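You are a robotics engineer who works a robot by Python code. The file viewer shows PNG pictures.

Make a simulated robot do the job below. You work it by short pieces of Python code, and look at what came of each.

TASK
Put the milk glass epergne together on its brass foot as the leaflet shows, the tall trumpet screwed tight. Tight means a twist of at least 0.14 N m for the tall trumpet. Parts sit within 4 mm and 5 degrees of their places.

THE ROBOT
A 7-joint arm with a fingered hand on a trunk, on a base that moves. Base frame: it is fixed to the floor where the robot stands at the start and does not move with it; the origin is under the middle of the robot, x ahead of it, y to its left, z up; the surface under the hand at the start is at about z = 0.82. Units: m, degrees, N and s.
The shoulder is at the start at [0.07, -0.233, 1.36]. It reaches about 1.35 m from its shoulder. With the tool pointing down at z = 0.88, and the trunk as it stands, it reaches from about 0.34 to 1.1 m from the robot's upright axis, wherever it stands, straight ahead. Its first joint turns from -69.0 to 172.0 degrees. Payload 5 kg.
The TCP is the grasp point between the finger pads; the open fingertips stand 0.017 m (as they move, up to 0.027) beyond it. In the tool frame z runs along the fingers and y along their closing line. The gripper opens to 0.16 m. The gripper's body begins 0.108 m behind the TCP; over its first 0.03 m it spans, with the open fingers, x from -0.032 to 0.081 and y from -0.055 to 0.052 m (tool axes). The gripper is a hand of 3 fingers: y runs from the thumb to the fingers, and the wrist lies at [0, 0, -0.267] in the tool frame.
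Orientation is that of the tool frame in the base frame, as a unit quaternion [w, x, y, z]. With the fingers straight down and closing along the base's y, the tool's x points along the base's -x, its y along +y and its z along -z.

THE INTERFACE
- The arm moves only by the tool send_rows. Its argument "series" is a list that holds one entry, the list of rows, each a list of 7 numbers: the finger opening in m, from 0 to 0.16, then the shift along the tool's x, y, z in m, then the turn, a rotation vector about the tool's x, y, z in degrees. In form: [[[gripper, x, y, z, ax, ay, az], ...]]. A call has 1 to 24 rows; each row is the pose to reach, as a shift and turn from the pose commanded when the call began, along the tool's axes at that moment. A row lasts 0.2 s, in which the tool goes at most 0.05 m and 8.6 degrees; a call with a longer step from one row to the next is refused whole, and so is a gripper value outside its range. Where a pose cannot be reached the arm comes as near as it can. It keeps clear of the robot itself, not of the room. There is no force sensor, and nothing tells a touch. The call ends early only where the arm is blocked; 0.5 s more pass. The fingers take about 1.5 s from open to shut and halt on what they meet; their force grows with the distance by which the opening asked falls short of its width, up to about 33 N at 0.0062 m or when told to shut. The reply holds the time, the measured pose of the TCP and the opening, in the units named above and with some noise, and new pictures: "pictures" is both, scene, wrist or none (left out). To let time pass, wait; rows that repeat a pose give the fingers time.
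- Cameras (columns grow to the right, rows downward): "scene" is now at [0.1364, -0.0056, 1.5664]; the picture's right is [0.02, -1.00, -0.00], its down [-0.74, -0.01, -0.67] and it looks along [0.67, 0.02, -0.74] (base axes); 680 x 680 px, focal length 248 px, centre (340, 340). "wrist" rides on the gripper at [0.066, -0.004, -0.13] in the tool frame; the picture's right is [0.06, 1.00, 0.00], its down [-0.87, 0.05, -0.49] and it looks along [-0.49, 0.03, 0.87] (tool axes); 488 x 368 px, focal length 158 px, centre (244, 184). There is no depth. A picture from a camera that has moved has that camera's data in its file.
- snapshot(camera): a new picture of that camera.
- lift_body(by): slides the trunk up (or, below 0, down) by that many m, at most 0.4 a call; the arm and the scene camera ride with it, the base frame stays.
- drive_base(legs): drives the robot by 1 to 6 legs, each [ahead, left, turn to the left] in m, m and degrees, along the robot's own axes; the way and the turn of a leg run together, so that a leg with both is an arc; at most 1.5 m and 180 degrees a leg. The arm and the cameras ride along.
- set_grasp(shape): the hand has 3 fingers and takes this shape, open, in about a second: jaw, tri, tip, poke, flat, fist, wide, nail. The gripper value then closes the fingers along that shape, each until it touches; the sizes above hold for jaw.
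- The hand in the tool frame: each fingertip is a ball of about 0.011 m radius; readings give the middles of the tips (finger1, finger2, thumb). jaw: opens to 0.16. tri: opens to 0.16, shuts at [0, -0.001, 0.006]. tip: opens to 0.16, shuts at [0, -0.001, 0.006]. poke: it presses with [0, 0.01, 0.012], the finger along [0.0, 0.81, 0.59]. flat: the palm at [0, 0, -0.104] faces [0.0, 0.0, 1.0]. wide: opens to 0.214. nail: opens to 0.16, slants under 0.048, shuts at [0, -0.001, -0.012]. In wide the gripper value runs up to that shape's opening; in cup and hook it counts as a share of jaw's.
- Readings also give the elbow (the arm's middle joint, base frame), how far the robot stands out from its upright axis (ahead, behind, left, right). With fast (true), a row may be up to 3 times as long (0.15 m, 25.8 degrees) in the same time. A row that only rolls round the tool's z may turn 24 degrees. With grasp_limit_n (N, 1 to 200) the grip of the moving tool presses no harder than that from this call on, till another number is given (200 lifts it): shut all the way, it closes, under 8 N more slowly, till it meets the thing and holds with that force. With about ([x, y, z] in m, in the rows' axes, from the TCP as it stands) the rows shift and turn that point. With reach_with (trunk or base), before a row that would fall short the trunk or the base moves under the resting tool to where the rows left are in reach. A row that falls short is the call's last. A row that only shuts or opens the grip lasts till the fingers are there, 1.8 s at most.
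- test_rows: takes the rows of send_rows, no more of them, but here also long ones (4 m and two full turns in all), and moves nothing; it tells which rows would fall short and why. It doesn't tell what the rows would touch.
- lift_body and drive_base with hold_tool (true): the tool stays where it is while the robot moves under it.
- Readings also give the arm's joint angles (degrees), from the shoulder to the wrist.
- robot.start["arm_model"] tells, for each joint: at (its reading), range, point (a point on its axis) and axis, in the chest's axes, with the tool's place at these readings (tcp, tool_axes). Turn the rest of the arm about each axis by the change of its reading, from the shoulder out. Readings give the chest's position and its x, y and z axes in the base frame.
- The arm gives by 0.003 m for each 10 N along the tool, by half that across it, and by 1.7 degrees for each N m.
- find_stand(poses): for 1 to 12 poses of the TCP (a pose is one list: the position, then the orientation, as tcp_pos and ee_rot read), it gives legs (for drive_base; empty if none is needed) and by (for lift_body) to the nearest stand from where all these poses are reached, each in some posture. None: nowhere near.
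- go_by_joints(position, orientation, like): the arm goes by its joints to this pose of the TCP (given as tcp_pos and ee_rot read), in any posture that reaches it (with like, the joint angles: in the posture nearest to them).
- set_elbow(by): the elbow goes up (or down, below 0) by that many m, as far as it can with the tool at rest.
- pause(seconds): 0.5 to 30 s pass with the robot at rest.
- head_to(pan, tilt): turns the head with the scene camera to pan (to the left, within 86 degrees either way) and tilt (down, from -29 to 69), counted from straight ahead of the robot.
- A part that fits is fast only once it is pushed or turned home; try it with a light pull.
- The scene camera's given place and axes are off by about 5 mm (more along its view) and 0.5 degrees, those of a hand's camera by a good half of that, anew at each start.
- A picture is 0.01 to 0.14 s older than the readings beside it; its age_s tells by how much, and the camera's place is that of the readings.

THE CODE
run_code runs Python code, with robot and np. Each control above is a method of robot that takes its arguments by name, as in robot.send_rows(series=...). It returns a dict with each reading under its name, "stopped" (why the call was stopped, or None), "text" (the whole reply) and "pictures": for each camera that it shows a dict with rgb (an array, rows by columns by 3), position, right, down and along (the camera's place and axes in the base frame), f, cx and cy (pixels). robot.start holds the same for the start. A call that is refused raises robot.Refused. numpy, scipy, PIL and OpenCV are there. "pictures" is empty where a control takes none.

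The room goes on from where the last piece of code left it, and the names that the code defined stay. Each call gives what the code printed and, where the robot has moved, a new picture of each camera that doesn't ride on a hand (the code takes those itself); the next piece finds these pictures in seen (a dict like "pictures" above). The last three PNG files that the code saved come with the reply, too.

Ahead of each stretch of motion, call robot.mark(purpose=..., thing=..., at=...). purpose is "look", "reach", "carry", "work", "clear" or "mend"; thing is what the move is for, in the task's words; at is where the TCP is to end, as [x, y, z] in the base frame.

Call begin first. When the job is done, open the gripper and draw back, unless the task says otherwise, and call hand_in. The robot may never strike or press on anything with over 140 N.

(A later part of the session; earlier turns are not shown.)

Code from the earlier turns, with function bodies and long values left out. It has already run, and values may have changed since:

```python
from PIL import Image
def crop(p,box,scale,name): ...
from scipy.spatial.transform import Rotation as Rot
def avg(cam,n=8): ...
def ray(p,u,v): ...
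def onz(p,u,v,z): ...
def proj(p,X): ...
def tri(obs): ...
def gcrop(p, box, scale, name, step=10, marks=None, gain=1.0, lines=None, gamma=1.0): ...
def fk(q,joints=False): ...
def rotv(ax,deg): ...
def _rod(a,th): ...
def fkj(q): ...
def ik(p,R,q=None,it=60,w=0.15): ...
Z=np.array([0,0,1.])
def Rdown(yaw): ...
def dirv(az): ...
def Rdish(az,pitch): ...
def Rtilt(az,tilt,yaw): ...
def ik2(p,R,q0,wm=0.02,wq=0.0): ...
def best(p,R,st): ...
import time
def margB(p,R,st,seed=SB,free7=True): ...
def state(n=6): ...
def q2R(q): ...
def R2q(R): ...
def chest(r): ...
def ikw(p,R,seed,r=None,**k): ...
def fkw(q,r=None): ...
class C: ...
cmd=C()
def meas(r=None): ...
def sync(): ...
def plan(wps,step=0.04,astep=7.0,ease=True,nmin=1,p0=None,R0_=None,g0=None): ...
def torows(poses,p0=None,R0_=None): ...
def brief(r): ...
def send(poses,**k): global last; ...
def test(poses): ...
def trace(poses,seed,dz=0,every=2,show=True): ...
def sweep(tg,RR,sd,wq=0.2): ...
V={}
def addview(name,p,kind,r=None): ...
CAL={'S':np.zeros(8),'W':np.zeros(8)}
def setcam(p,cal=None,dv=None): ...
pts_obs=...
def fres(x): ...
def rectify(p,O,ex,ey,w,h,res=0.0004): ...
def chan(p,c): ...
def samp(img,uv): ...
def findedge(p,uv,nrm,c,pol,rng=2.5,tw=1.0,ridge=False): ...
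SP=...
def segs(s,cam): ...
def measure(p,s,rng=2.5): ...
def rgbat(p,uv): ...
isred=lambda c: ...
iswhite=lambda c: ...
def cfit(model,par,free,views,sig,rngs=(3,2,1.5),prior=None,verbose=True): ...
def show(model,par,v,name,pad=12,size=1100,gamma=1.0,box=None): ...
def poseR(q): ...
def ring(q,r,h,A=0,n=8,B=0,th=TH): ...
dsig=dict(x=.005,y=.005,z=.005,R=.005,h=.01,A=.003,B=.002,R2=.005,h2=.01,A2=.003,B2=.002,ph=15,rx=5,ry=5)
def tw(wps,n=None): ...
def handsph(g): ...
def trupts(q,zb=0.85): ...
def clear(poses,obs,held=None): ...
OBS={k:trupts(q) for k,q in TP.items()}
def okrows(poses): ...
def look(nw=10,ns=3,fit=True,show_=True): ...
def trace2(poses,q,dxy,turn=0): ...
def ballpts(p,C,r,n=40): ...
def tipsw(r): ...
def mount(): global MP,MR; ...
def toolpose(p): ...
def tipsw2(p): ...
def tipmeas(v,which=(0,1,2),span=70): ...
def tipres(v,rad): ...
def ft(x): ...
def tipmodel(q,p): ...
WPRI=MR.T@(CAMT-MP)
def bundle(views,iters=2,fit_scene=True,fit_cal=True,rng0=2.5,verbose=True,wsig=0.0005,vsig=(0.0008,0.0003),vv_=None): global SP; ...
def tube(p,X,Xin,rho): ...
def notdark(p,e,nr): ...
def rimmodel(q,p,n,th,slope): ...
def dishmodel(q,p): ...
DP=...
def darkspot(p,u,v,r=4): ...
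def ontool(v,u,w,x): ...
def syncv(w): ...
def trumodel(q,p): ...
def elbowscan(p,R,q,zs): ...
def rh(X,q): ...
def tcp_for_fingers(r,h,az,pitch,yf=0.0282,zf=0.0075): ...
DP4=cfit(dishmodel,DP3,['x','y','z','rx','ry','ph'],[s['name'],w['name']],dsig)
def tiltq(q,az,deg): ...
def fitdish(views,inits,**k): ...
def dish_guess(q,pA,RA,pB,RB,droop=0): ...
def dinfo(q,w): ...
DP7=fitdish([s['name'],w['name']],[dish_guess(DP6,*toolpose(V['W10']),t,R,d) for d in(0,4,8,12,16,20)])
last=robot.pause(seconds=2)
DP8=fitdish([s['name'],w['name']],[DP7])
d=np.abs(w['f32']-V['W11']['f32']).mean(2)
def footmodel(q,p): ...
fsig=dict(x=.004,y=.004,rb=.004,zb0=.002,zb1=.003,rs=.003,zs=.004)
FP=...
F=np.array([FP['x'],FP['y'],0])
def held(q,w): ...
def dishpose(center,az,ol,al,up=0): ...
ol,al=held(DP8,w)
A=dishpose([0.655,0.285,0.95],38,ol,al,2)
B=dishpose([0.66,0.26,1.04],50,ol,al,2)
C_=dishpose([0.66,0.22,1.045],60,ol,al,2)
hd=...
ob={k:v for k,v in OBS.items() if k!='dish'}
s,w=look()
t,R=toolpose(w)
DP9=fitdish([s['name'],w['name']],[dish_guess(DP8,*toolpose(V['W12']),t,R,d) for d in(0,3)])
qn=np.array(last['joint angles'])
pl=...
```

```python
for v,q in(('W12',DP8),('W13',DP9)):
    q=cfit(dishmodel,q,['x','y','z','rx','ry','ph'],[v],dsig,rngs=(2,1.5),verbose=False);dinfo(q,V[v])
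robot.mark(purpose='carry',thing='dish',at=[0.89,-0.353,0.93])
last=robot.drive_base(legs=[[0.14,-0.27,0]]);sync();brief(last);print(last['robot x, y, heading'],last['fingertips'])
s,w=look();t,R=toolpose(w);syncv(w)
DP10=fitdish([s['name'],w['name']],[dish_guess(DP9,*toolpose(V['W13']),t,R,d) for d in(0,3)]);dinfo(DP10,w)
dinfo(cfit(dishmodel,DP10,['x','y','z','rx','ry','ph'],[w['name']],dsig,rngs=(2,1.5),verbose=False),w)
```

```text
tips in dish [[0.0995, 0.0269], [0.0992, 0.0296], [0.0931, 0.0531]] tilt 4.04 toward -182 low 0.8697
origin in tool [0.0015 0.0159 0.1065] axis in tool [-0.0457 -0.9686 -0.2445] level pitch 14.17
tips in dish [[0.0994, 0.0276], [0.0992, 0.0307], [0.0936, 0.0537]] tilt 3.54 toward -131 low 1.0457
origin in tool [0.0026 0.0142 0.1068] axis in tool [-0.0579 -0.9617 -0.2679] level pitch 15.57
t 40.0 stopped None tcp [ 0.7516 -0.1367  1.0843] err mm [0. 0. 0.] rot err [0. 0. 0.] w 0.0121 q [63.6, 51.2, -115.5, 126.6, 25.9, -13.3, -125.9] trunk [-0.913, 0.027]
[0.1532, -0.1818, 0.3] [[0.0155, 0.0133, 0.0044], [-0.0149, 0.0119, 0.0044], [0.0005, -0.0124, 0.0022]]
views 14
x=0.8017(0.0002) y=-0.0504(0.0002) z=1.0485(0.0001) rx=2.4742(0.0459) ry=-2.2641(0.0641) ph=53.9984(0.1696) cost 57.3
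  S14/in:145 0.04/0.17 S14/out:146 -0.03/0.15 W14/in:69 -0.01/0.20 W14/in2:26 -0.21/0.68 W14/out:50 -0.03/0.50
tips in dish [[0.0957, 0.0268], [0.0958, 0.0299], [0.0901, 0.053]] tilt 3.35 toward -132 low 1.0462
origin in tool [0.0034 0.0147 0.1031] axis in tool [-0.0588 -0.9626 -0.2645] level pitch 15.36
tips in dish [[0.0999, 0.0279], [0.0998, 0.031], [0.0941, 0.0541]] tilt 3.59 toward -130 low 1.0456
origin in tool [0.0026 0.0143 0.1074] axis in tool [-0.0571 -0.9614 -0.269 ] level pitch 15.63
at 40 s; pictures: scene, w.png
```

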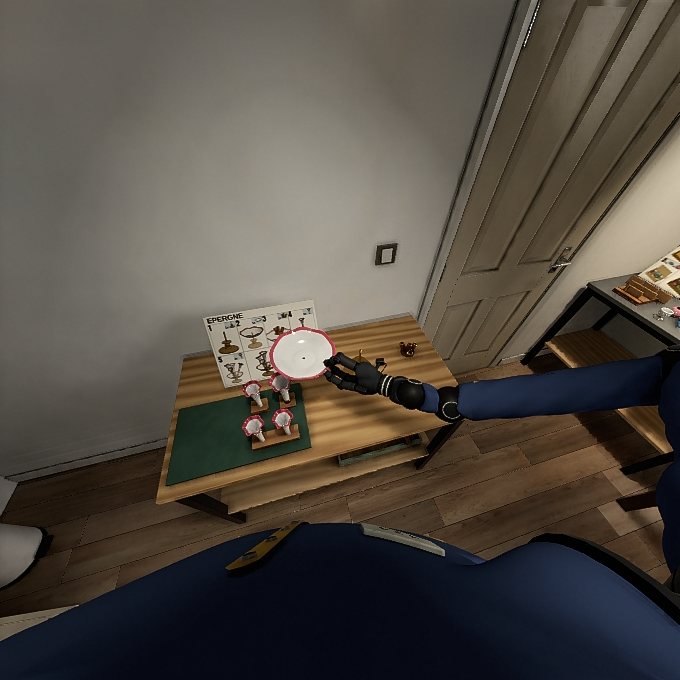

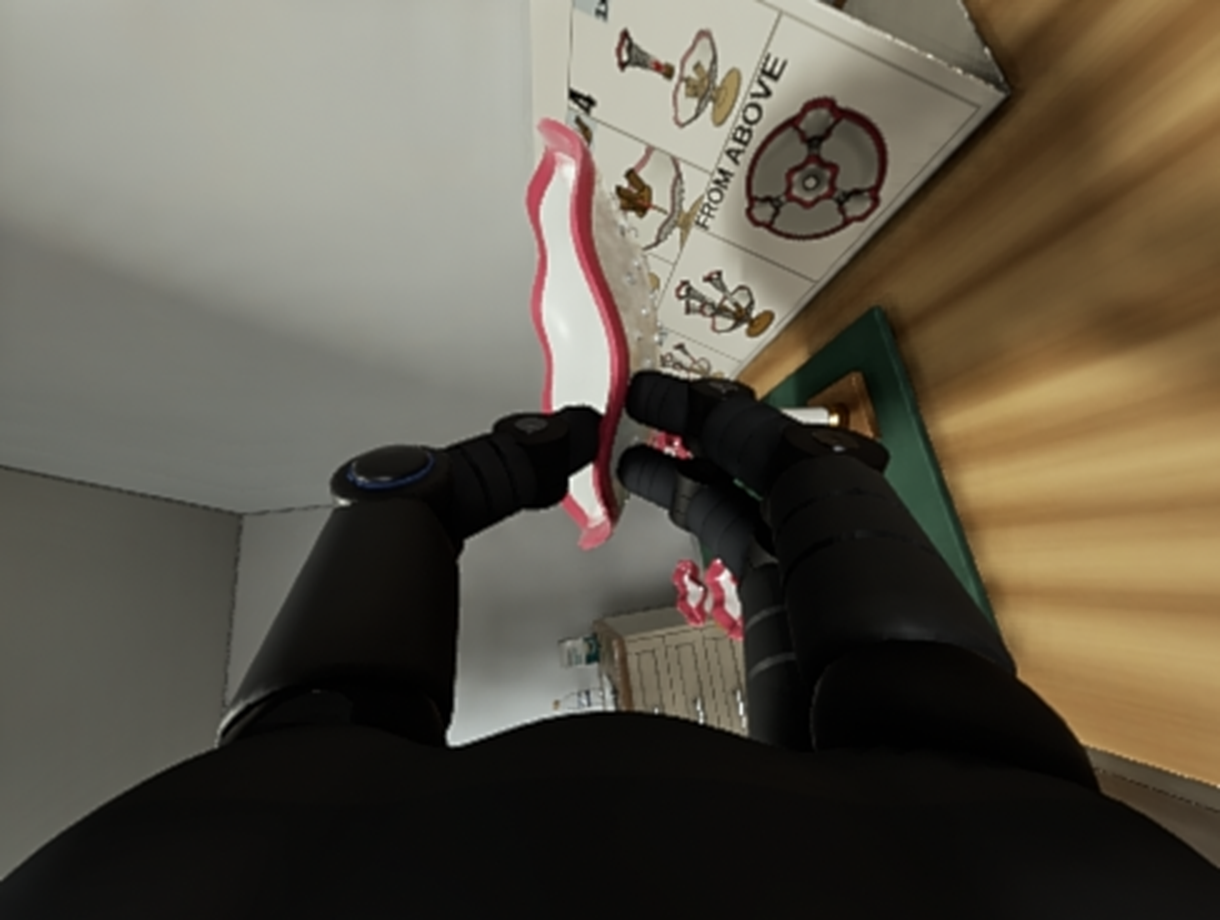

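```python
SP.update(gy2=0.2925,gx0=0.008,lbn=0.0,bev=0.002);SP.pop('ezf',None);SK=list(SP)
def segs(s,cam):
    n=dirv(s['psi']);t=dirv(s['psi']+90);o=[]
    def T(a,b,z): return a*n+b*t+np.array([0,0,z])
    zt=s['zt'];zm=zt+s['mt']
    def edge(nm,P0,P1,inw,ztop,zbot,bev,*rest):
        # silhouette of a slab edge with a rounded top corner
        v=cam-(P0+P1)/2;ci=v@inw;cz=cam[2]-ztop
        if ci<0:
            if zbot is None: return
            d=np.array([0,0,zbot])
        else:
            L=np.hypot(ci,cz);d=inw*bev+np.array([0,0,ztop-bev])+bev*(-inw*cz/L+Z*ci/L)
        o.append((nm,P0+d,P1+d,inw)+rest)
    b=s['bev']
    edge('mf',T(s['ma0'],s['mb0']+.01,0),T(s['ma0'],s['mb1']-.01,0),n,zm,zt,b,'R',-1,0,25,0.3)
    edge('mb',T(s['ma1'],s['mb0']+.01,0),T(s['ma1'],s['mb1']-.01,0),-n,zm,zt,b,'R',-1,0,25,0.3)
    edge('mr',T(s['ma0']+.01,s['mb0'],0),T(s['ma1']-.01,s['mb0'],0),t,zm,zt,b,'R',-1,0,25,0.3)
    edge('ml',T(s['ma0']+.01,s['mb1'],0),T(s['ma1']-.01,s['mb1'],0),-t,zm,zt,b,'R',-1,0,20,0.3)
    b=-3*s['ez']
    edge('tf',T(s['af'],s['br']+.02,0),T(s['af'],s['bl']-.02,0),n,zt,None,b,'RB',1,0,12,0.5)
    edge('tb',T(s['ab'],s['br']+.02,0),T(s['ab'],s['bl']-.02,0),-n,zt,None,b,'RB',1,0,12,0.5)
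    edge('tr',T(s['af']+.02,s['br'],0),T(s['ab']-.02,s['br'],0),t,zt,None,b,'RB',1,0,12,0.5)
    edge('tl',T(s['af']+.02,s['bl'],0),T(s['ab']-.02,s['bl'],0),-t,zt,None,b,'RB',1,0,12,0.5)
    ex=-dirv(s['psi']+s['lpsi']+90);tl=np.radians(s['ltilt']);ey=-(dirv(s['psi']+s['lpsi'])*np.sin(tl)+Z*np.cos(tl))
    O=T(s['la'],s['lb'],s['lz'])-ex*s['lw']/2-ey*s['lh']
    def L(x,y): return O+x*ex+y*ey
    w,h=s['lw'],s['lh'];en=np.cross(ex,ey)*s['lbn']
    o.append(('lb',L(.01,h)+en,L(w-.01,h)+en,-ey,'B',1,0,30,0.6))
    o.append(('lr',L(w,0.2),L(w,h-.01),-ex,'B',1,0,30,0.8))
    G=lambda nm,a,b,d:o.append((nm,a,b,d,'gray',1,1,6,0.25))
    G('gy0',L(.15,s['gy0']),L(.165,s['gy0']),ey);G('gy0b',L(.225,s['gy0']),L(.265,s['gy0']),ey);G('gy0c',L(.33,s['gy0']),L(.365,s['gy0']),ey)
    G('gy1',L(.03,s['gy1']),L(.06,s['gy1']),ey);G('gy1b',L(.115,s['gy1']),L(.225,s['gy1']),ey)
    G('gx1',L(s['gx1'],.10),L(s['gx1'],.155),ex);G('gx1b',L(s['gx1'],.195),L(s['gx1'],.285),ex)
    G('gx2',L(s['gx2'],.135),L(s['gx2'],.156),ex);G('gx3',L(s['gx3'],.065),L(s['gx3'],.1),ex)
    G('gx5',L(s['gx5'],.185),L(s['gx5'],.285),ex)
    if np.linalg.norm(cam-L(.2,.2))<0.6:
        G('gx4',L(s['gx4'],.07),L(s['gx4'],.285),ex);G('gy2',L(.02,s['gy2']),L(.4,s['gy2']),ey);G('gx0',L(s['gx0'],.07),L(s['gx0'],.155),ex)
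    return o
def bundle(views,iters=2,fit_scene=True,fit_cal=True,rng0=2.5,verbose=True,wsig=0.0007,vsig=(0.0005,0.0002),vv_=None):
    global SP
    for it in range(iters):
        for v in views: setcam(V[v])
        ms={v:measure(V[v],SP,rng0 if it==0 else 1.5) for v in views}
        s0=np.array([SP[k] for k in SK]);sc=np.array([1.0 if 'psi' in k or 'tilt' in k or k in('eS','eW') else 0.01 for k in SK])
        csc=np.array([.009]*3+[.006]*3+[0.0004,1e-6]);wsc=np.array([.005]*3+[wsig]*3+[0.0004,1e-6]);vs=np.array([vsig[0]]*3+[vsig[1]]*3)
        w0=np.r_[0,0,0,WPRI,0,0];K=len(SK);NG=K+16
        x=np.r_[np.zeros(K),CAL['S']/csc,(CAL['W']-w0)/wsc,np.concatenate([V[v]['dv']/vs for v in views])]
        def unp(x): return dict(zip(SK,s0+sc*x[:K])),{'S':x[K:K+8]*csc,'W':w0+x[K+8:NG]*wsc}
        def rv(i,x,det=None):
            s,cs=unp(x);v=views[i];p=V[v];setcam(p,cs[p['kind']],x[NG+6*i:NG+6*i+6]*vs);o=[np.zeros(0)];ww=[np.zeros(0)]
            for nm,P0,P1,inw,c_,pol,ridge,*_ in segs(s,p['p0']):
                if nm in ms[v]:
                    ts,e,nr,sig=ms[v][nm];d=((proj(p,P0+ts[:,None]*(P1-P0))-e)*nr).sum(1)
                    if nm[0] in 'ml': d=d+pol*s['e'+p['kind']]
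                    if nm[0]=='t': sig=sig*(2 if p['kind']=='W' else 1)
                    if det is not None: det[v,nm]=d
                    o.append(d/sig);ww.append(np.full(len(d),min(1,12/len(d))))
            return np.concatenate(o),np.concatenate(ww)
        def rp(x):
            s,_=unp(x)
            return np.r_[x[K:],s['mpsi']/0.02,s['lpsi']/2,s['ez']/0.002,(s['mt']-0.005)/0.003,(s['lw']-0.42)/0.005,(s['lh']-0.30)/0.005,s['eS']/0.3,s['eW']/0.3,s['lbn']/0.002,(s['bev']-0.001)/0.002,x[:K]*0.05]
        gl=[j for j in range(NG) if (fit_scene if j<K else fit_cal)];fr=gl+list(range(NG,len(x)))
        for gn in range(4):
            H=np.zeros((len(x),len(x)));g=np.zeros(len(x));cost=0
            for i in range(len(views)):
                r0,ww=rv(i,x)
                if len(r0)==0: continue
                cost+=(ww*np.log1p(r0**2)).sum()/2;ww=ww/(1+r0**2);idx=gl+list(range(NG+6*i,NG+6*i+6));J=np.zeros((len(r0),len(idx)))
                for a,j in enumerate(idx):
                    y=x.copy();y[j]+=1e-4;J[:,a]=(rv(i,y)[0]-r0)/1e-4
                H[np.ix_(idx,idx)]+=J.T@(J*ww[:,None]);g[idx]+=J.T@(ww*r0)
            r0=rp(x);J=np.array([(rp(x+1e-4*np.eye(len(x))[j])-r0)/1e-4 for j in range(len(x))]).T;H+=J.T@J;g+=J.T@r0;cost+=r0@r0/2
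            x[fr]-=np.linalg.solve(H[np.ix_(fr,fr)],g[fr])
        SP,cs=unp(x);CAL.update(cs);det={}
        for i,v in enumerate(views): rv(i,x,det);V[v]['dv']=x[NG+6*i:NG+6*i+6]*vs
    for p in V.values(): setcam(p)
    if verbose:
        if fit_scene: print({k:round(float(v),4) for k,v in SP.items()},'cost',cost)
        if fit_cal:
            sd=np.sqrt(np.diag(np.linalg.inv(H[np.ix_(fr,fr)])))[len(gl)-16:len(gl)]
            for k,s_ in(('S',sd[:8]*csc),('W',sd[8:]*wsc)): print(k,np.degrees(CAL[k][:3]),CAL[k][3:7]*1000,'sd',np.round(np.degrees(s_[:3]),2),np.round(s_[3:6]*1000,1))
        for v in (vv_ if vv_ is not None else views): print(v,np.round(np.degrees(V[v]['dv'][:3]),2),np.round(V[v]['dv'][3:]*1000,1),' '.join('%s:%d %.2f'%(nm,len(d),np.median(d)) for (vv,nm),d in det.items() if vv==v))
t0=time.time()
BV=['S0','S1','S2','S5','S13','S14']+[v for v in V if v[0]=='W' and v!='W11']
bundle(BV,iters=3);print(time.time()-t0)
```

```text
{'psi': 16.1069, 'zt': 0.8222, 'af': 0.5019, 'ab': 1.0814, 'br': -0.8817, 'bl': 0.259, 'ma0': 0.5424, 'ma1': 0.8121, 'mb0': -0.2366, 'mb1': 0.233, 'mt': 0.0074, 'mpsi': -0.0, 'la': 0.8675, 'lb': -0.1444, 'lz': 0.8261, 'lpsi': -0.006, 'ltilt': 29.8417, 'lw': 0.42, 'lh': 0.3, 'gy0': 0.0307, 'gy1': 0.1614, 'gx1': 0.1078, 'gx2': 0.2082, 'gx3': 0.3088, 'gx4': 0.409, 'gx5': 0.259, 'ez': -0.0013, 'eS': 0.17, 'eW': 0.1362, 'gy2': 0.2934, 'gx0': 0.0073, 'lbn': -0.0012, 'bev': 0.0002} cost 233.19340620197147
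S [-0.1429  0.1343 -0.0686] [-0.6656  4.0835  5.5747 -0.0554] sd [0.06 0.05 0.04] [0.8 1.1 0.7]
W [ 0.0174 -0.1967  0.0979] [-0.2173  2.1865 -2.4006 -0.1607] sd [0.03 0.02 0.03] [0.3 0.2 0.3]
S0 [-0.  0. -0.] [ 0.  0. -0.] mf:48 -0.03 mb:15 -0.03 mr:14 -0.04 ml:11 -0.01 tb:38 0.03 tr:26 -0.00 tl:39 0.00 lb:17 0.09 lr:7 -0.01 gy0b:4 -0.14 gy0c:3 -0.06 gy1b:6 0.12 gx1:5 -0.02 gx1b:7 -0.01 gx3:4 0.06 gx5:6 -0.09
S1 [-0.    0.01  0.  ] [0. 0. 0.] mf:57 0.00 mb:20 -0.02 mr:22 -0.02 ml:12 0.01 tb:43 0.01 tr:24 -0.04 tl:43 -0.02 lb:19 0.04 lr:8 -0.07 gy0b:3 0.05 gy0c:4 0.09 gy1b:10 0.00 gx1:6 0.07 gx1b:7 -0.02 gx3:4 -0.12 gx5:7 -0.02
S2 [-0.  0.  0.] [0. 0. 0.] mf:49 0.03 mb:16 0.03 mr:21 -0.02 ml:12 0.00 tb:42 0.00 tr:34 0.01 tl:42 -0.02 lb:15 -0.01 lr:7 0.01 gy0b:4 -0.02 gy0c:3 0.04 gy1b:6 0.07 gx1:5 -0.03 gx1b:7 -0.01 gx3:3 0.06 gx5:7 0.01
S5 [ 0.   -0.01 -0.  ] [-0. -0.  0.] mf:31 -0.00 mb:14 -0.01 mr:12 -0.03 ml:12 0.08 tb:34 0.05 tr:28 -0.03 tl:36 0.01 lb:16 -0.00 lr:7 0.05 gy0b:4 -0.02 gy0c:3 -0.06 gy1b:6 0.03 gx1:5 -0.09 gx1b:7 0.03 gx3:3 0.09 gx5:6 -0.08
S13 [ 0. -0. -0.] [-0. -0. -0.] mf:37 0.03 mb:5 0.14 mr:6 -0.02 ml:20 -0.07 tb:34 0.05 tr:27 -0.02 tl:35 0.01 lb:6 -0.04 lr:7 0.14 gy0b:4 -0.06 gy0c:3 -0.15 gy1b:5 -0.01 gx1:5 0.08 gx3:3 -0.01 gx5:6 0.03
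S14 [0. 0. 0.] [-0. -0. -0.] mf:48 0.03 mb:25 0.06 mr:20 0.03 ml:25 -0.03 tb:36 0.01 tr:26 -0.02 tl:46 0.01 lb:8 0.06 gy0b:4 -0.07 gy0c:3 0.07 gy1b:5 0.09 gx1:5 -0.01 gx1b:7 0.00 gx3:3 0.06
W0 [-0.04  0.03  0.04] [ 0.1  0.2 -0.1] mf:46 0.06 mb:7 -0.01 mr:9 0.09 tb:37 -0.08 tr:23 -0.05 tl:13 -0.11 lb:7 0.07 gy1:3 -0.26 gx1:8 0.01
W1 [ 0.01 -0.    0.03] [-0.1  0.1 -0.1] mf:14 -0.05 mb:20 0.00 mr:35 0.13 tf:103 0.05 tb:33 0.06 tr:35 0.09 lb:30 -0.11 gy0c:6 -0.13 gy1b:6 0.07 gx1b:4 0.04 gx2:4 0.03 gx3:7 0.11 gx5:13 0.01
W2 [ 0.02  0.02 -0.05] [-0.1 -0.1 -0.1] mf:33 -0.17 mb:14 -0.01 mr:26 -0.08 tf:100 0.27 tb:36 -0.05 tr:37 0.19 lb:18 -0.08 gy0b:4 -0.13 gy1b:11 -0.03 gx1:7 -0.10 gx1b:9 -0.01 gx5:9 0.04
W3 [-0.01 -0.05 -0.02] [-0.3 -0.   0.3] mf:25 0.08 mb:13 -0.18 mr:32 0.20 tf:67 0.55 tl:21 -0.06 lb:40 -0.05 gy0:3 -0.03 gy0b:6 0.03 gy1:3 -0.30 gy1b:13 0.06 gx1:8 -0.01 gx1b:10 0.03 gx2:4 -0.03 gx5:15 -0.04 gy2:32 0.04
W4 [ 0.05 -0.03 -0.03] [-0.2 -0.3 -0. ] mf:19 0.20 mb:18 0.00 ml:5 -0.01 tf:22 0.24 tb:11 0.12 tl:35 -0.07 lb:10 0.03 gy2:10 -0.03
W5 [-0.05 -0.02 -0.06] [ 0.1  0.8 -0.1] mf:62 -0.21 mb:17 -0.04 tb:12 -0.34 tl:14 -0.27 lb:16 0.01 gy1:7 -0.14 gy2:16 -0.08 gx0:16 -0.09
W6 [-0.    0.02  0.02] [ 0.4  0.4 -0.2] mf:77 -0.12 tf:18 0.22 tl:5 -0.31 gx0:21 0.01
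W7 [-0.01  0.02  0.03] [-0.4 -0.5  0.7] mf:66 0.40 ml:7 -0.00 tb:10 -0.36 tl:39 0.27 lb:7 -0.24 gy0:5 0.17 gy1:6 0.03 gy1b:10 0.09 gx1:10 -0.02 gx1b:16 0.00 gy2:13 -0.01 gx0:13 0.17
W8 [ 0.09 -0.05  0.04] [ 0.  -0.3 -0.6] mf:71 0.00 tf:11 -0.28 tb:8 -0.51 tl:17 0.19 lb:7 -0.08 gy1:6 -0.07 gy1b:12 -0.03 gx1:12 0.08 gx1b:18 0.00 gy2:13 0.03 gx0:15 0.05
W9 [ 0.02 -0.02 -0.01] [-0.1 -0.1 -0.2] mf:69 -0.01 tf:21 -0.04 tb:4 -0.41 lb:6 0.09 gy1:7 0.01 gy1b:12 -0.03 gx1:12 -0.01 gx1b:18 0.03 gy2:10 0.01 gx0:16 0.03
W10 [0.04 0.04 0.02] [ 0.4 -0.3 -0. ] mf:33 0.00 mb:3 0.04 ml:5 0.11 tf:17 -0.05 tb:11 -0.38 tl:38 0.41 lb:13 -0.04 gy1:7 0.07 gy1b:3 0.01 gx1:14 -0.02 gx1b:19 0.06 gy2:22 0.00 gx0:16 -0.00
W12 [-0.05 -0.03 -0.02] [-0.3 -0.   0.6] mf:19 0.04 mb:31 -0.00 tl:3 -0.66 lb:26 0.06 gy1:7 -0.05 gx1b:18 -0.05 gy2:25 0.03 gx0:12 -0.05
W13 [-0.04  0.    0.03] [0.1 0.3 0. ] mf:34 -0.07 mb:46 0.08 ml:3 -0.19 tf:29 0.05 tb:5 -0.26 tl:24 -0.17 lb:9 0.12 gy1:7 -0.02 gy2:8 0.03 gx0:14 -0.03
W14 [-0.01  0.06 -0.01] [ 0.4  0.  -0.2] mb:19 0.06 mr:32 -0.16 tf:18 -0.12 lb:12 0.06 gy0c:9 0.15 gy1b:10 0.01 gx1b:10 -0.01 gx2:3 -0.02 gx3:6 -0.18 gx5:13 0.07 gx4:16 -0.00
17.907625675201416
at 40 s; pictures: none, as the robot has not moved
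```

```python
bundle([v for v in V if v not in BV],fit_scene=False,fit_cal=False,vv_=[])
ZM=SP['zt']+SP['mt'];print(ZM)
shp=['R','h','A','rho','R2','h2','A2']
DPa=cfit(dishmodel,dict(DP,z=ZM),['x','y','ph']+shp,['S0','S1','S2','S4','S5','W0','W3','W4','W5'],dsig,rngs=(1.5,1.5))
DPb=cfit(dishmodel,dict(DP4,z=ZM,rx=0,ry=0),['x','y','ph']+shp,['S6','S7','S8','W6','W7','W8'],dsig,rngs=(1.5,1.5))
for v in ['S6','S8']: cfit(dishmodel,DPb,['x','y'],[v],dsig,rngs=(1.5,))
for v in ['W6','W7','W8']: cfit(dishmodel,DPb,['x','y','z','rx','ry'],[v],dsig,rngs=(1.5,))
SH={k:(DPa[k]+DPb[k])/2 for k in shp}
for k,q in(('12',DP8),('13',DP9),('14',DP10)):
    q=dict(q,**SH)
    for vs in(['W'+k],['S'+k,'W'+k]):
        q2=cfit(dishmodel,q,['x','y','z','rx','ry','ph'],vs,dsig,rngs=(2,1.5));print(held(q2,V['W'+k]))
    s_=V['S'+k];hp=np.array([q2['x'],q2['y'],q2['z']])+poseR(q2)[:,2]*0.0085;print('hole px',proj(s_,hp),darkspot(s_,*proj(s_,hp)))
```

```text
0.8296043714144221
x=0.6197(0.0001) y=0.2963(0.0001) ph=16.0790(0.1930) R=0.1046(0.0001) h=0.0434(0.0001) A=0.0034(0.0001) rho=0.0027(0.0001) R2=0.0963(0.0001) h2=0.0409(0.0001) A2=0.0027(0.0001) cost 154.9
  S0/in:155 -0.03/0.14 S0/out:159 0.06/0.19 S1/in:157 -0.05/0.14 S1/out:157 -0.08/0.17 S2/in:160 -0.04/0.10 S2/out:160 0.03/0.16 S4/in:160 -0.01/0.11 S4/out:160 0.18/0.17 S5/in:158 -0.03/0.11 S5/out:159 0.15/0.15 W0/in:33 -0.01/0.16 W0/out:20 -0.66/0.25 W3/in:95 0.21/0.21 W3/out:33 0.41/0.39 W4/in:158 0.09/0.11 W4/out:122 -0.02/0.27 W5/in:85 -0.11/0.21 W5/in2:13 0.21/0.39 W5/out:53 -0.12/0.56
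x=0.6614(0.0001) y=0.2518(0.0001) ph=17.2420(0.1371) R=0.1049(0.0001) h=0.0437(0.0001) A=0.0038(0.0001) rho=0.0024(0.0001) R2=0.0964(0.0001) h2=0.0408(0.0001) A2=0.0027(0.0001) cost 123.2
  S6/in:149 -0.06/0.16 S6/out:150 0.21/0.16 S7/in:148 -0.06/0.11 S7/out:152 0.20/0.17 S8/in:148 -0.06/0.12 S8/out:152 0.20/0.17 W6/in:65 0.12/0.11 W6/in2:5 -0.09/0.07 W6/out:15 0.15/0.44 W7/in:101 0.07/0.14 W7/out:67 -0.16/0.40 W8/in:99 -0.10/0.19 W8/out:61 -0.21/0.40
x=0.6613(0.0002) y=0.2514(0.0002) cost 19.2
  S6/in:149 -0.06/0.17 S6/out:150 0.22/0.12
x=0.6614(0.0002) y=0.2514(0.0002) cost 18.7
  S8/in:148 -0.08/0.12 S8/out:152 0.20/0.13
x=0.6621(0.0007) y=0.2519(0.0007) z=0.8296(0.0003) rx=0.1424(0.1016) ry=0.0260(0.1103) cost 5.7
  W6/in:65 -0.00/0.11 W6/in2:5 0.16/0.09 W6/out:15 -0.06/0.27
x=0.6615(0.0002) y=0.2520(0.0001) z=0.8296(0.0001) rx=0.1562(0.0775) ry=0.0515(0.0734) cost 20.9
  W7/in:101 0.04/0.14 W7/out:66 -0.09/0.38
x=0.6617(0.0002) y=0.2518(0.0001) z=0.8292(0.0001) rx=0.0572(0.0687) ry=-0.0867(0.0682) cost 19.7
  W8/in:99 0.04/0.11 W8/out:60 -0.12/0.42
x=0.6565(0.0004) y=0.2789(0.0004) z=0.8732(0.0001) rx=-0.2103(0.0634) ry=-4.0506(0.0548) ph=30.0314(0.1772) cost 24.4
  W12/in:67 0.02/0.19 W12/in2:19 -0.15/0.88 W12/out:52 -0.07/0.38
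(array([0.0003, 0.0151, 0.1073]), array([-0.0466, -0.9686, -0.2441]))
x=0.6561(0.0002) y=0.2781(0.0002) z=0.8733(0.0001) rx=-0.2211(0.0588) ry=-4.0087(0.0510) ph=30.0655(0.1726) cost 41.3
  S12/in:150 -0.03/0.11 S12/out:150 0.12/0.15 W12/in:66 0.00/0.16 W12/in2:19 -0.14/0.89 W12/out:53 -0.06/0.46
(array([0.0008, 0.0152, 0.1064]), array([-0.0463, -0.9688, -0.2434]))
hole px [293.7399 386.3332] (np.float64(293.996401041361), np.float64(386.51399460970123))
x=0.6614(0.0002) y=0.2216(0.0004) z=1.0484(0.0001) rx=2.6445(0.0570) ry=-2.2130(0.0609) ph=54.2479(0.1801) cost 37.0
  W13/in:65 0.02/0.11 W13/in2:26 -0.28/0.62 W13/out:48 0.03/0.52
(array([0.0018, 0.0139, 0.1071]), array([-0.0564, -0.9622, -0.2666]))
x=0.6607(0.0001) y=0.2202(0.0002) z=1.0485(0.0001) rx=2.5910(0.0513) ry=-2.2895(0.0570) ph=54.1977(0.1866) cost 52.4
  S13/in:146 -0.02/0.18 S13/out:146 -0.02/0.14 W13/in:65 -0.01/0.12 W13/in2:25 -0.55/0.66 W13/out:47 -0.01/0.53
(array([0.0019, 0.0142, 0.1055]), array([-0.058 , -0.9621, -0.2664]))
hole px [303.4434 358.1982] (np.float64(303.2806669960577), np.float64(358.2245511167184))
x=0.8029(0.0002) y=-0.0467(0.0004) z=1.0480(0.0001) rx=2.5861(0.0540) ry=-2.1998(0.0599) ph=54.1662(0.1757) cost 42.5
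  W14/in:69 0.02/0.13 W14/in2:28 -0.34/0.62 W14/out:57 0.07/0.50
(array([0.0026, 0.0145, 0.1069]), array([-0.0569, -0.9624, -0.2656]))
x=0.8020(0.0001) y=-0.0489(0.0002) z=1.0482(0.0001) rx=2.4289(0.0472) ry=-2.1894(0.0579) ph=54.2542(0.1683) cost 55.5
  S14/in:145 0.02/0.18 S14/out:146 -0.02/0.15 W14/in:70 -0.03/0.16 W14/in2:26 -0.39/0.53 W14/out:53 0.04/0.55
(array([0.0029, 0.0147, 0.1045]), array([-0.0581, -0.963 , -0.2632]))
hole px [303.8102 358.0961] (np.float64(303.764967584207), np.float64(358.21794153642924))
at 40 s; pictures: none, as the robot has not moved
```

```python
DP10=q2;ol,al=held(DP10,V['W14']);syncv(V['W14'])
FP=cfit(footmodel,FP,list(fsig),['S0','S1','S2','S5','S8','S13','W0','W1','W2'],fsig,rngs=(1.5,));F=np.array([FP['x'],FP['y'],0])
print(tri([(V[v],u,w_) for v,u,w_ in pts_obs['rod']]))
OBS['rod']=np.array([F+[0,0,z] for z in np.linspace(0.89,0.968,10)]);OBS.pop('dish',None)
AZ=75
pl=plan([dishpose(F+[-0.02,0.03,1.025],73,ol,al)+(0,),dishpose(F+[0,0,0.988],AZ,ol,al)+(0,)],step=0.022,astep=3);print(len(pl),okrows(pl+[dishpose(F+[0,0,0.888],AZ,ol,al)+(0,)]));clear(pl,OBS,hd)
robot.mark(purpose='carry',thing='dish',at=[float(x) for x in dishpose(F+[0,0,0.888],AZ,ol,al)[0]])
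send(pl)
s,w=look();t,R=toolpose(w);print('tool-cmd',np.round((t-cmd.p)*1000,1),np.degrees(Rot.from_matrix(R@cmd.R.T).as_rotvec()))
DP11=fitdish([s['name'],w['name']],[dish_guess(DP10,*toolpose(V['W14']),t,R,d) for d in(0,2)]);dinfo(DP11,w)
u,v=proj(w,F+[0,0,0.93]);gcrop(w,(int(u-60),int(v-60),int(u+90),int(v+60)),8,'a.png',step=0,gamma=0.7,marks=proj(w,np.array([F+[0,0,z] for z in(0.888,0.93,0.966)])))
```

```text
x=0.9186(0.0003) y=-0.2501(0.0001) rb=0.0644(0.0003) zb0=0.8211(0.0007) zb1=0.8305(0.0007) rs=0.0297(0.0005) zs=0.8869(0.0008) cost 30.9
  S0/bn:30 -0.09/0.14 S0/bf:24 -0.04/0.11 S0/s:37 0.07/0.17 S1/bn:23 0.10/0.23 S1/bf:24 -0.02/0.12 S1/s:37 -0.00/0.28 S2/bn:19 0.00/0.18 S2/bf:21 0.08/0.15 S2/s:31 0.07/0.39 S5/bn:24 -0.12/0.13 S5/bf:22 0.05/0.11 S5/s:37 -0.01/0.11 S8/bn:24 -0.13/0.13 S8/bf:22 0.05/0.12 S8/s:36 -0.04/0.11 S13/bn:27 -0.09/0.16 S13/bf:23 -0.04/0.13 S13/s:37 -0.01/0.12 W0/bn:26 0.08/0.18 W0/bf:23 -0.07/0.19 W0/s:39 -0.09/0.13 W1/bn:16 0.00/0.24 W1/bf:11 0.14/0.23 W2/bn:20 -0.04/0.39 W2/bf:24 0.03/0.18 W2/s:26 0.03/0.39
(array([ 0.9177, -0.2494,  0.9651]), [array([-0. ,  0.3]), array([0.6, 0.9]), array([0.1, 0.3]), array([-0.4, -0.1])])
14 OK
{'T1': (0.118, 0), 'T2': (0.162, 0), 'T3': (0.127, 0), 'TT': (0.064, 0), 'leaf': (0.101, 13), 'rod': (0.039, 12)}
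t 43.2 stopped None tcp [ 0.8942 -0.3454  1.0281] err mm [ 1.2 -1.9 -1.8] rot err [-0.21  0.13  0.16] w 0.0122 q [73.9, 58.9, -117.2, 99.6, 11.2, 30.4, -114.5] trunk [-0.913, 0.027]
views 15
tool-cmd [-0.  -2.7 -1.8] [-0.1415 -0.0257  0.0995]
x=0.9190(0.0001) y=-0.2501(0.0002) z=0.9865(0.0001) rx=0.1669(0.0417) ry=-0.3672(0.0582) ph=68.7379(0.1714) cost 55.2
  S15/in:127 0.04/0.19 S15/out:137 0.14/0.19 W15/in:70 -0.04/0.20 W15/in2:25 -0.06/0.44 W15/out:64 -0.02/0.46
tips in dish [[0.0997, 0.0271], [0.0996, 0.0303], [0.0939, 0.0533]] tilt 0.4 toward -156 low 0.9862
origin in tool [0.0027 0.0135 0.107 ] axis in tool [-0.0624 -0.9609 -0.2696] level pitch 15.67
at 43 s; pictures: scene, w.png, a.png
```

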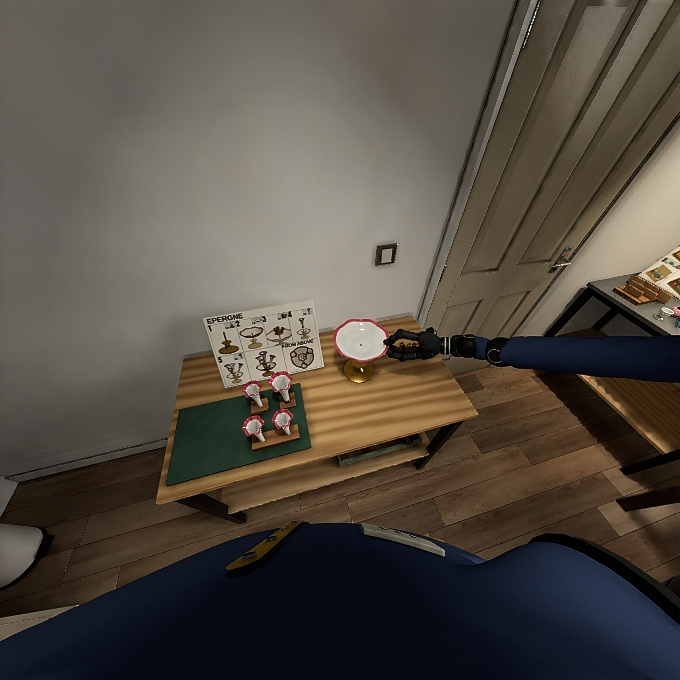

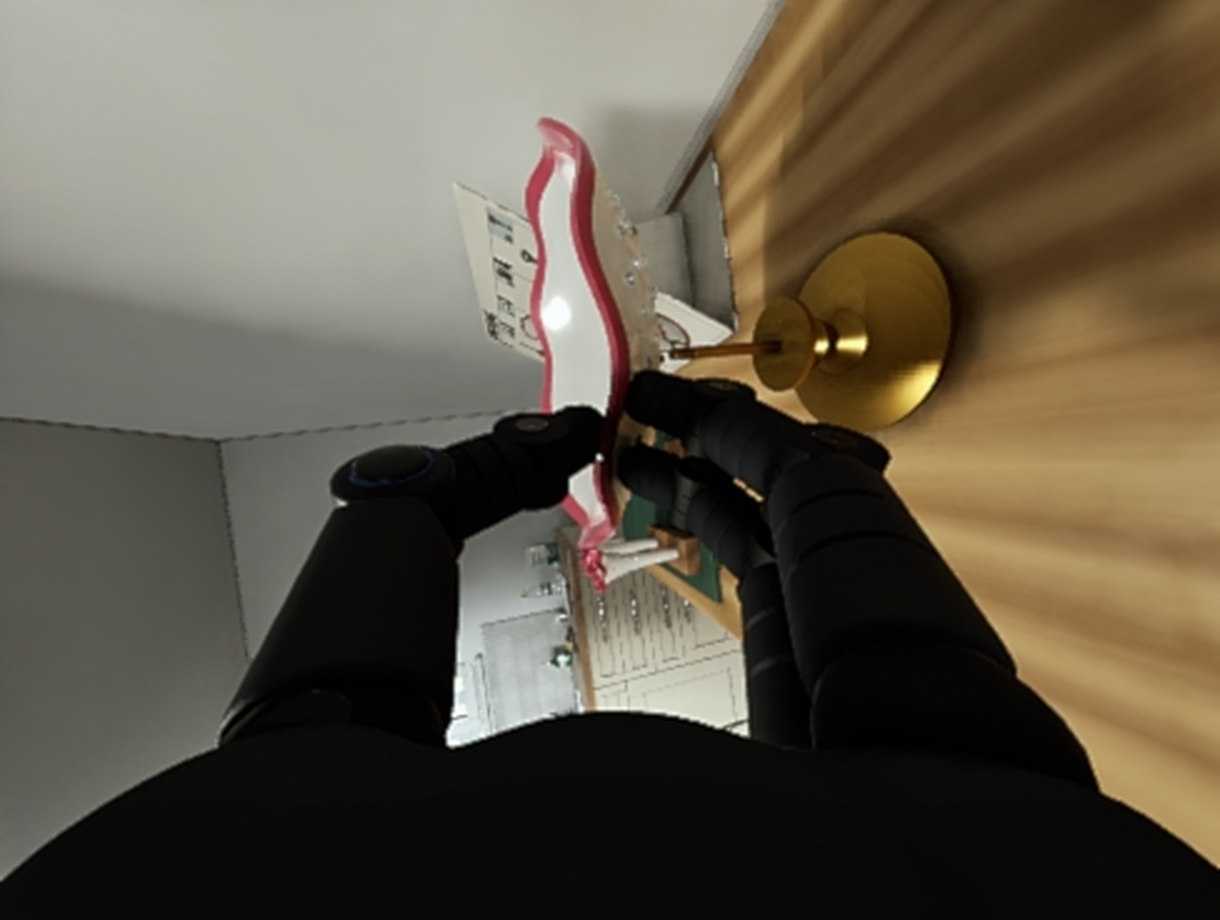

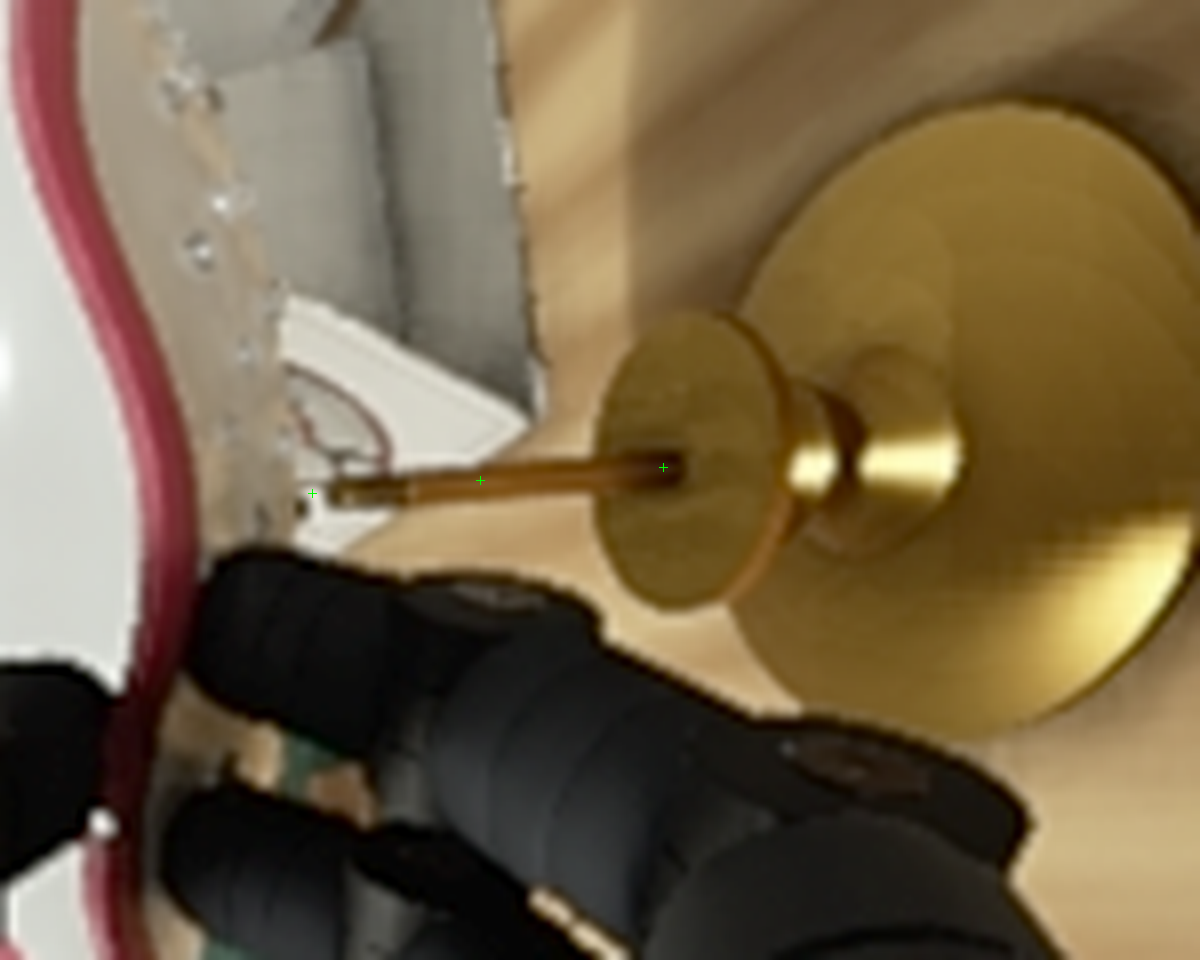

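```python
def cyl(p,P0,P1,r0,r1,n=20):
    P0=np.asarray(P0,float);P1=np.asarray(P1,float);s=np.linspace(0,1,n)[:,None];X=P0+s*(P1-P0);rr=r0+s*(r1-r0)
    d=np.cross(P1-P0,X-p['position']);d/=np.linalg.norm(d,axis=1)[:,None]
    return X+rr*d,X-rr*d,X
def footmodel2(q,p):
    o=footmodel(q,p)
    if p['kind']=='W' and np.linalg.norm(p['position']-[q['x'],q['y'],0.9])<0.35:
        th=np.linspace(0,2*np.pi,80,endpoint=False);q0=dict(q,z=0)
        cam=p['position'];az=np.arctan2(cam[1]-q['y'],cam[0]-q['x']);far=np.cos(th-az)<0.0
        fl=lambda p,e,nr:(rgbat(p,e-2.5*nr)[:,0]>45)&(rgbat(p,e+2.5*nr)[:,0]>45)&(rgbat(p,e-2*nr)[:,2]>rgbat(p,e+2*nr)[:,2]+12)
        o=[('bf',ring(q0,q['rb'],q['zb1'],th=th),ring(q0,q['rb']-.005,q['zb1'],th=th),'B',-1,8,lambda p,e,nr:fl(p,e,nr)&(np.cos(th-az)<0.3)),
           ('s',ring(q0,q['rs'],q['zs'],th=th),ring(q0,q['rs']-.005,q['zs'],th=th),'B',-1,8,lambda p,e,nr:fl(p,e,nr)&far)]
        a,b,m=cyl(p,[q['x'],q['y'],0.908],[q['x'],q['y'],0.942],q['rr'],q['rr'])
        o+=[('ra',a,m,'gray',-1,10,None),('rb',b,m,'gray',-1,10,None)]
    return o
fsig['rr']=0.001;FP['rr']=0.0035
FP2=cfit(footmodel2,FP,list(fsig),['S0','S1','S2','S5','S13','S15','W0','W1','W2','W15'],fsig,rngs=(2,1.5))
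FW=cfit(footmodel2,FP2,['x','y','rr'],['W15'],fsig,rngs=(1.5,))
FS=cfit(footmodel2,FP2,['x','y'],['S15'],fsig,rngs=(1.5,))
show(footmodel2,FP2,'W15','a.png',gamma=0.7)
for vs,fr in((['W15'],['x','y','z','rx','ry','ph']),(['S15'],['x','y'])): cfit(dishmodel,DP11,fr,vs,dsig,rngs=(1.5,))
hp=np.array([DP11['x'],DP11['y'],DP11['z']])+poseR(DP11)[:,2]*0.0085;print('hole px',proj(s,hp),darkspot(s,*proj(s,hp)))
zs=np.linspace(0.94,0.975,36);print([(round(z,3),int(rgbat(w,proj(w,np.array([[FP2['x'],FP2['y'],z]])))[0].mean())) for z in zs])
```

```text
x=0.9186(0.0001) y=-0.2502(0.0001) rb=0.0647(0.0003) zb0=0.8216(0.0006) zb1=0.8292(0.0006) rs=0.0305(0.0004) zs=0.8850(0.0004) rr=0.0037(0.0002) cost 50.7
  S0/bn:30 -0.08/0.15 S0/bf:24 0.07/0.15 S0/s:38 0.17/0.25 S1/bn:21 0.07/0.24 S1/bf:23 0.04/0.15 S1/s:36 0.11/0.22 S2/bn:20 0.01/0.19 S2/bf:21 0.09/0.16 S2/s:30 0.12/0.28 S5/bn:24 -0.15/0.15 S5/bf:22 0.10/0.16 S5/s:38 0.01/0.14 S13/bn:27 -0.08/0.17 S13/bf:22 0.09/0.17 S13/s:38 0.06/0.15 S15/bn:21 0.22/0.40 S15/s:9 -0.28/0.76 W0/bn:26 0.04/0.20 W0/bf:24 -0.01/0.18 W0/s:40 -0.02/0.20 W1/bn:15 -0.09/0.25 W1/bf:11 0.21/0.22 W2/bn:20 -0.10/0.38 W2/bf:24 0.11/0.18 W2/s:26 0.15/0.38 W15/bf:9 -0.49/0.58 W15/s:33 -0.12/0.08 W15/ra:20 0.15/0.09 W15/rb:19 -0.25/0.31
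x=0.9184(0.0001) y=-0.2508(0.0003) rr=0.0037(0.0001) cost 6.0
  W15/bf:8 -0.41/0.06 W15/s:33 0.08/0.13 W15/ra:20 0.05/0.09 W15/rb:18 -0.09/0.18
x=0.9172(0.0009) y=-0.2496(0.0009) cost 4.7
  S15/bn:21 0.04/0.42 S15/s:9 -0.18/0.70
x=0.9187(0.0002) y=-0.2500(0.0004) z=0.9864(0.0001) rx=0.1978(0.0452) ry=-0.3879(0.0679) ph=68.6195(0.1789) cost 34.1
  W15/in:69 -0.02/0.20 W15/in2:25 -0.12/0.48 W15/out:64 0.02/0.43
x=0.9199(0.0002) y=-0.2503(0.0002) cost 13.7
  S15/in:128 0.02/0.13 S15/out:138 0.18/0.10
hole px [360.8972 344.9096] (np.float64(360.9327535809051), np.float64(345.0338459408896))
[(np.float64(0.94), 45), (np.float64(0.941), 44), (np.float64(0.942), 45), (np.float64(0.943), 46), (np.float64(0.944), 49), (np.float64(0.945), 53), (np.float64(0.946), 40), (np.float64(0.947), 28), (np.float64(0.948), 25), (np.float64(0.949), 24), (np.float64(0.95), 24), (np.float64(0.951), 24), (np.float64(0.952), 25), (np.float64(0.953), 25), (np.float64(0.954), 26), (np.float64(0.955), 28), (np.float64(0.956), 32), (np.float64(0.957), 37), (np.float64(0.958), 43), (np.float64(0.959), 45), (np.float64(0.96), 37), (np.float64(0.961), 33), (np.float64(0.962), 34), (np.float64(0.963), 75), (np.float64(0.964), 122), (np.float64(0.965), 177), (np.float64(0.966), 187), (np.float64(0.967), 168), (np.float64(0.968), 128), (np.float64(0.969), 97), (np.float64(0.97), 87), (np.float64(0.971), 84), (np.float64(0.972), 83), (np.float64(0.973), 86), (np.float64(0.974), 88), (np.float64(0.975), 89)]
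at 43 s; pictures: a.png
```

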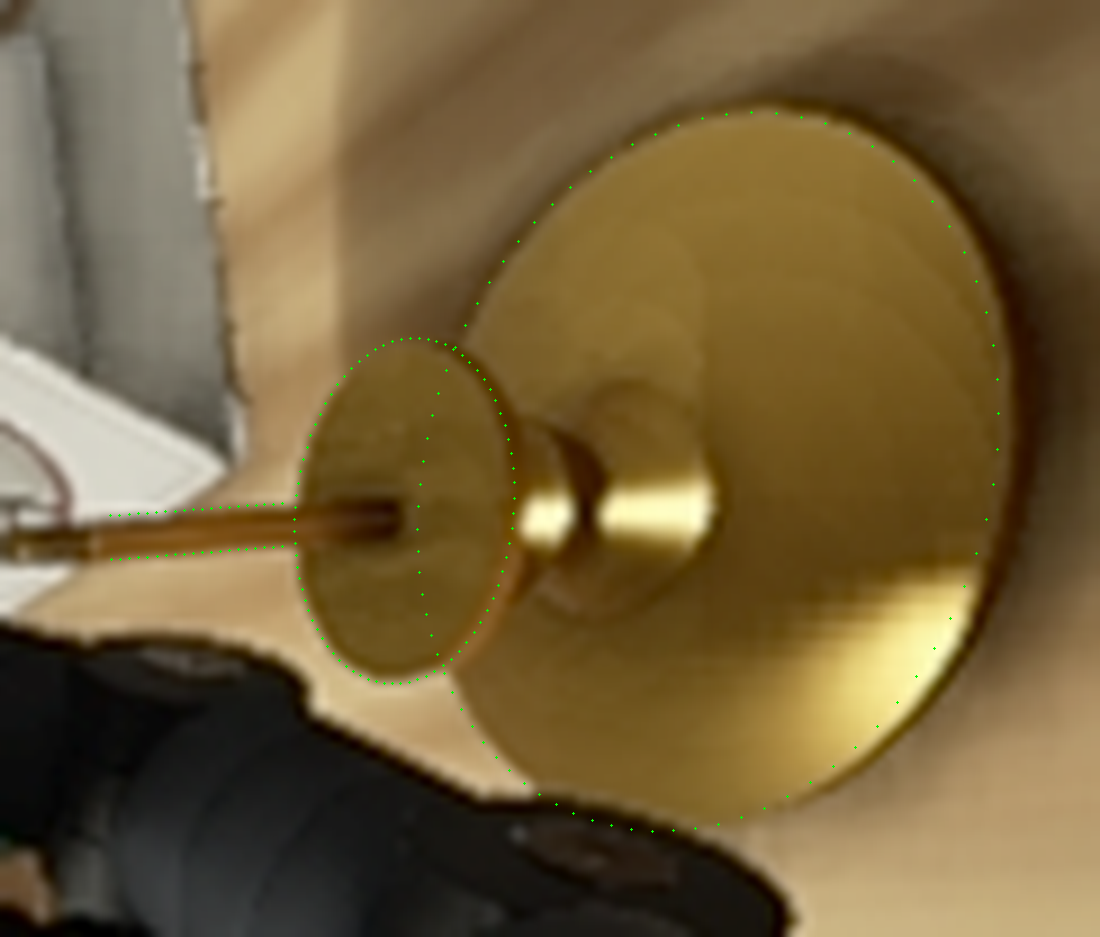

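```python
F=np.array([0.9185,-0.2503,0]);FP=FP2
def dorg(q): return np.array([q['x'],q['y'],q['z']])
def dishlook(qprev,wprev,droops=(0,)):
    s,w=look(show_=False);t,R=toolpose(w);print('tool-cmd',np.round((t-cmd.p)*1000,1),np.degrees(Rot.from_matrix(R@cmd.R.T).as_rotvec()))
    q=fitdish([s['name'],w['name']],[dish_guess(qprev,*toolpose(wprev),t,R,d) for d in droops]);dinfo(q,w)
    print('dish-foot mm',np.round((dorg(q)+poseR(q)[:,2]*0.005-F)*1000,1))
    u,v=proj(w,dorg(q));gcrop(w,(int(u-70),int(v-100),int(u+130),int(v+90)),5.5,'a.png',step=0,gamma=0.7)
    u,v=proj(s,F+[0,0,0.93]);gcrop(s,(int(u-45),int(v-40),int(u+55),int(v+40)),11,'b.png',step=0)
    return q,s,w
d=np.r_[(F-dorg(DP11))[:2],0.967-DP11['z']];print(d)
send(plan([(cmd.p+d,cmd.R,0)],step=0.007))
DQ,s,w=dishlook(DP11,V['W15'])
```

```text
[-0.0005 -0.0002 -0.0195]
t 45.1 stopped None tcp [ 0.8941 -0.347   1.0083] err mm [ 1.6 -3.3 -2. ] rot err [-0.3   0.21  0.06] w 0.0122 q [72.3, 57.9, -117.0, 97.9, 12.0, 30.9, -115.0] trunk [-0.913, 0.027]
views 16
tool-cmd [-0.5 -1.2 -0.7] [-0.2192  0.0724  0.0833]
x=0.9189(0.0001) y=-0.2502(0.0002) z=0.9682(0.0001) rx=0.1021(0.0447) ry=-0.2161(0.0625) ph=68.9259(0.1892) cost 55.1
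  S16/in:131 0.09/0.15 S16/out:141 0.13/0.18 W16/in:67 -0.04/0.18 W16/in2:25 -0.31/0.58 W16/out:57 -0.06/0.43
tips in dish [[0.0986, 0.0268], [0.0987, 0.0301], [0.0928, 0.0531]] tilt 0.24 toward -155 low 0.968
origin in tool [0.0039 0.0135 0.1059] axis in tool [-0.0615 -0.961  -0.2696] level pitch 15.67
dish-foot mm [  0.4   0.1 973.2]
at 45 s; pictures: scene, a.png, b.png
```

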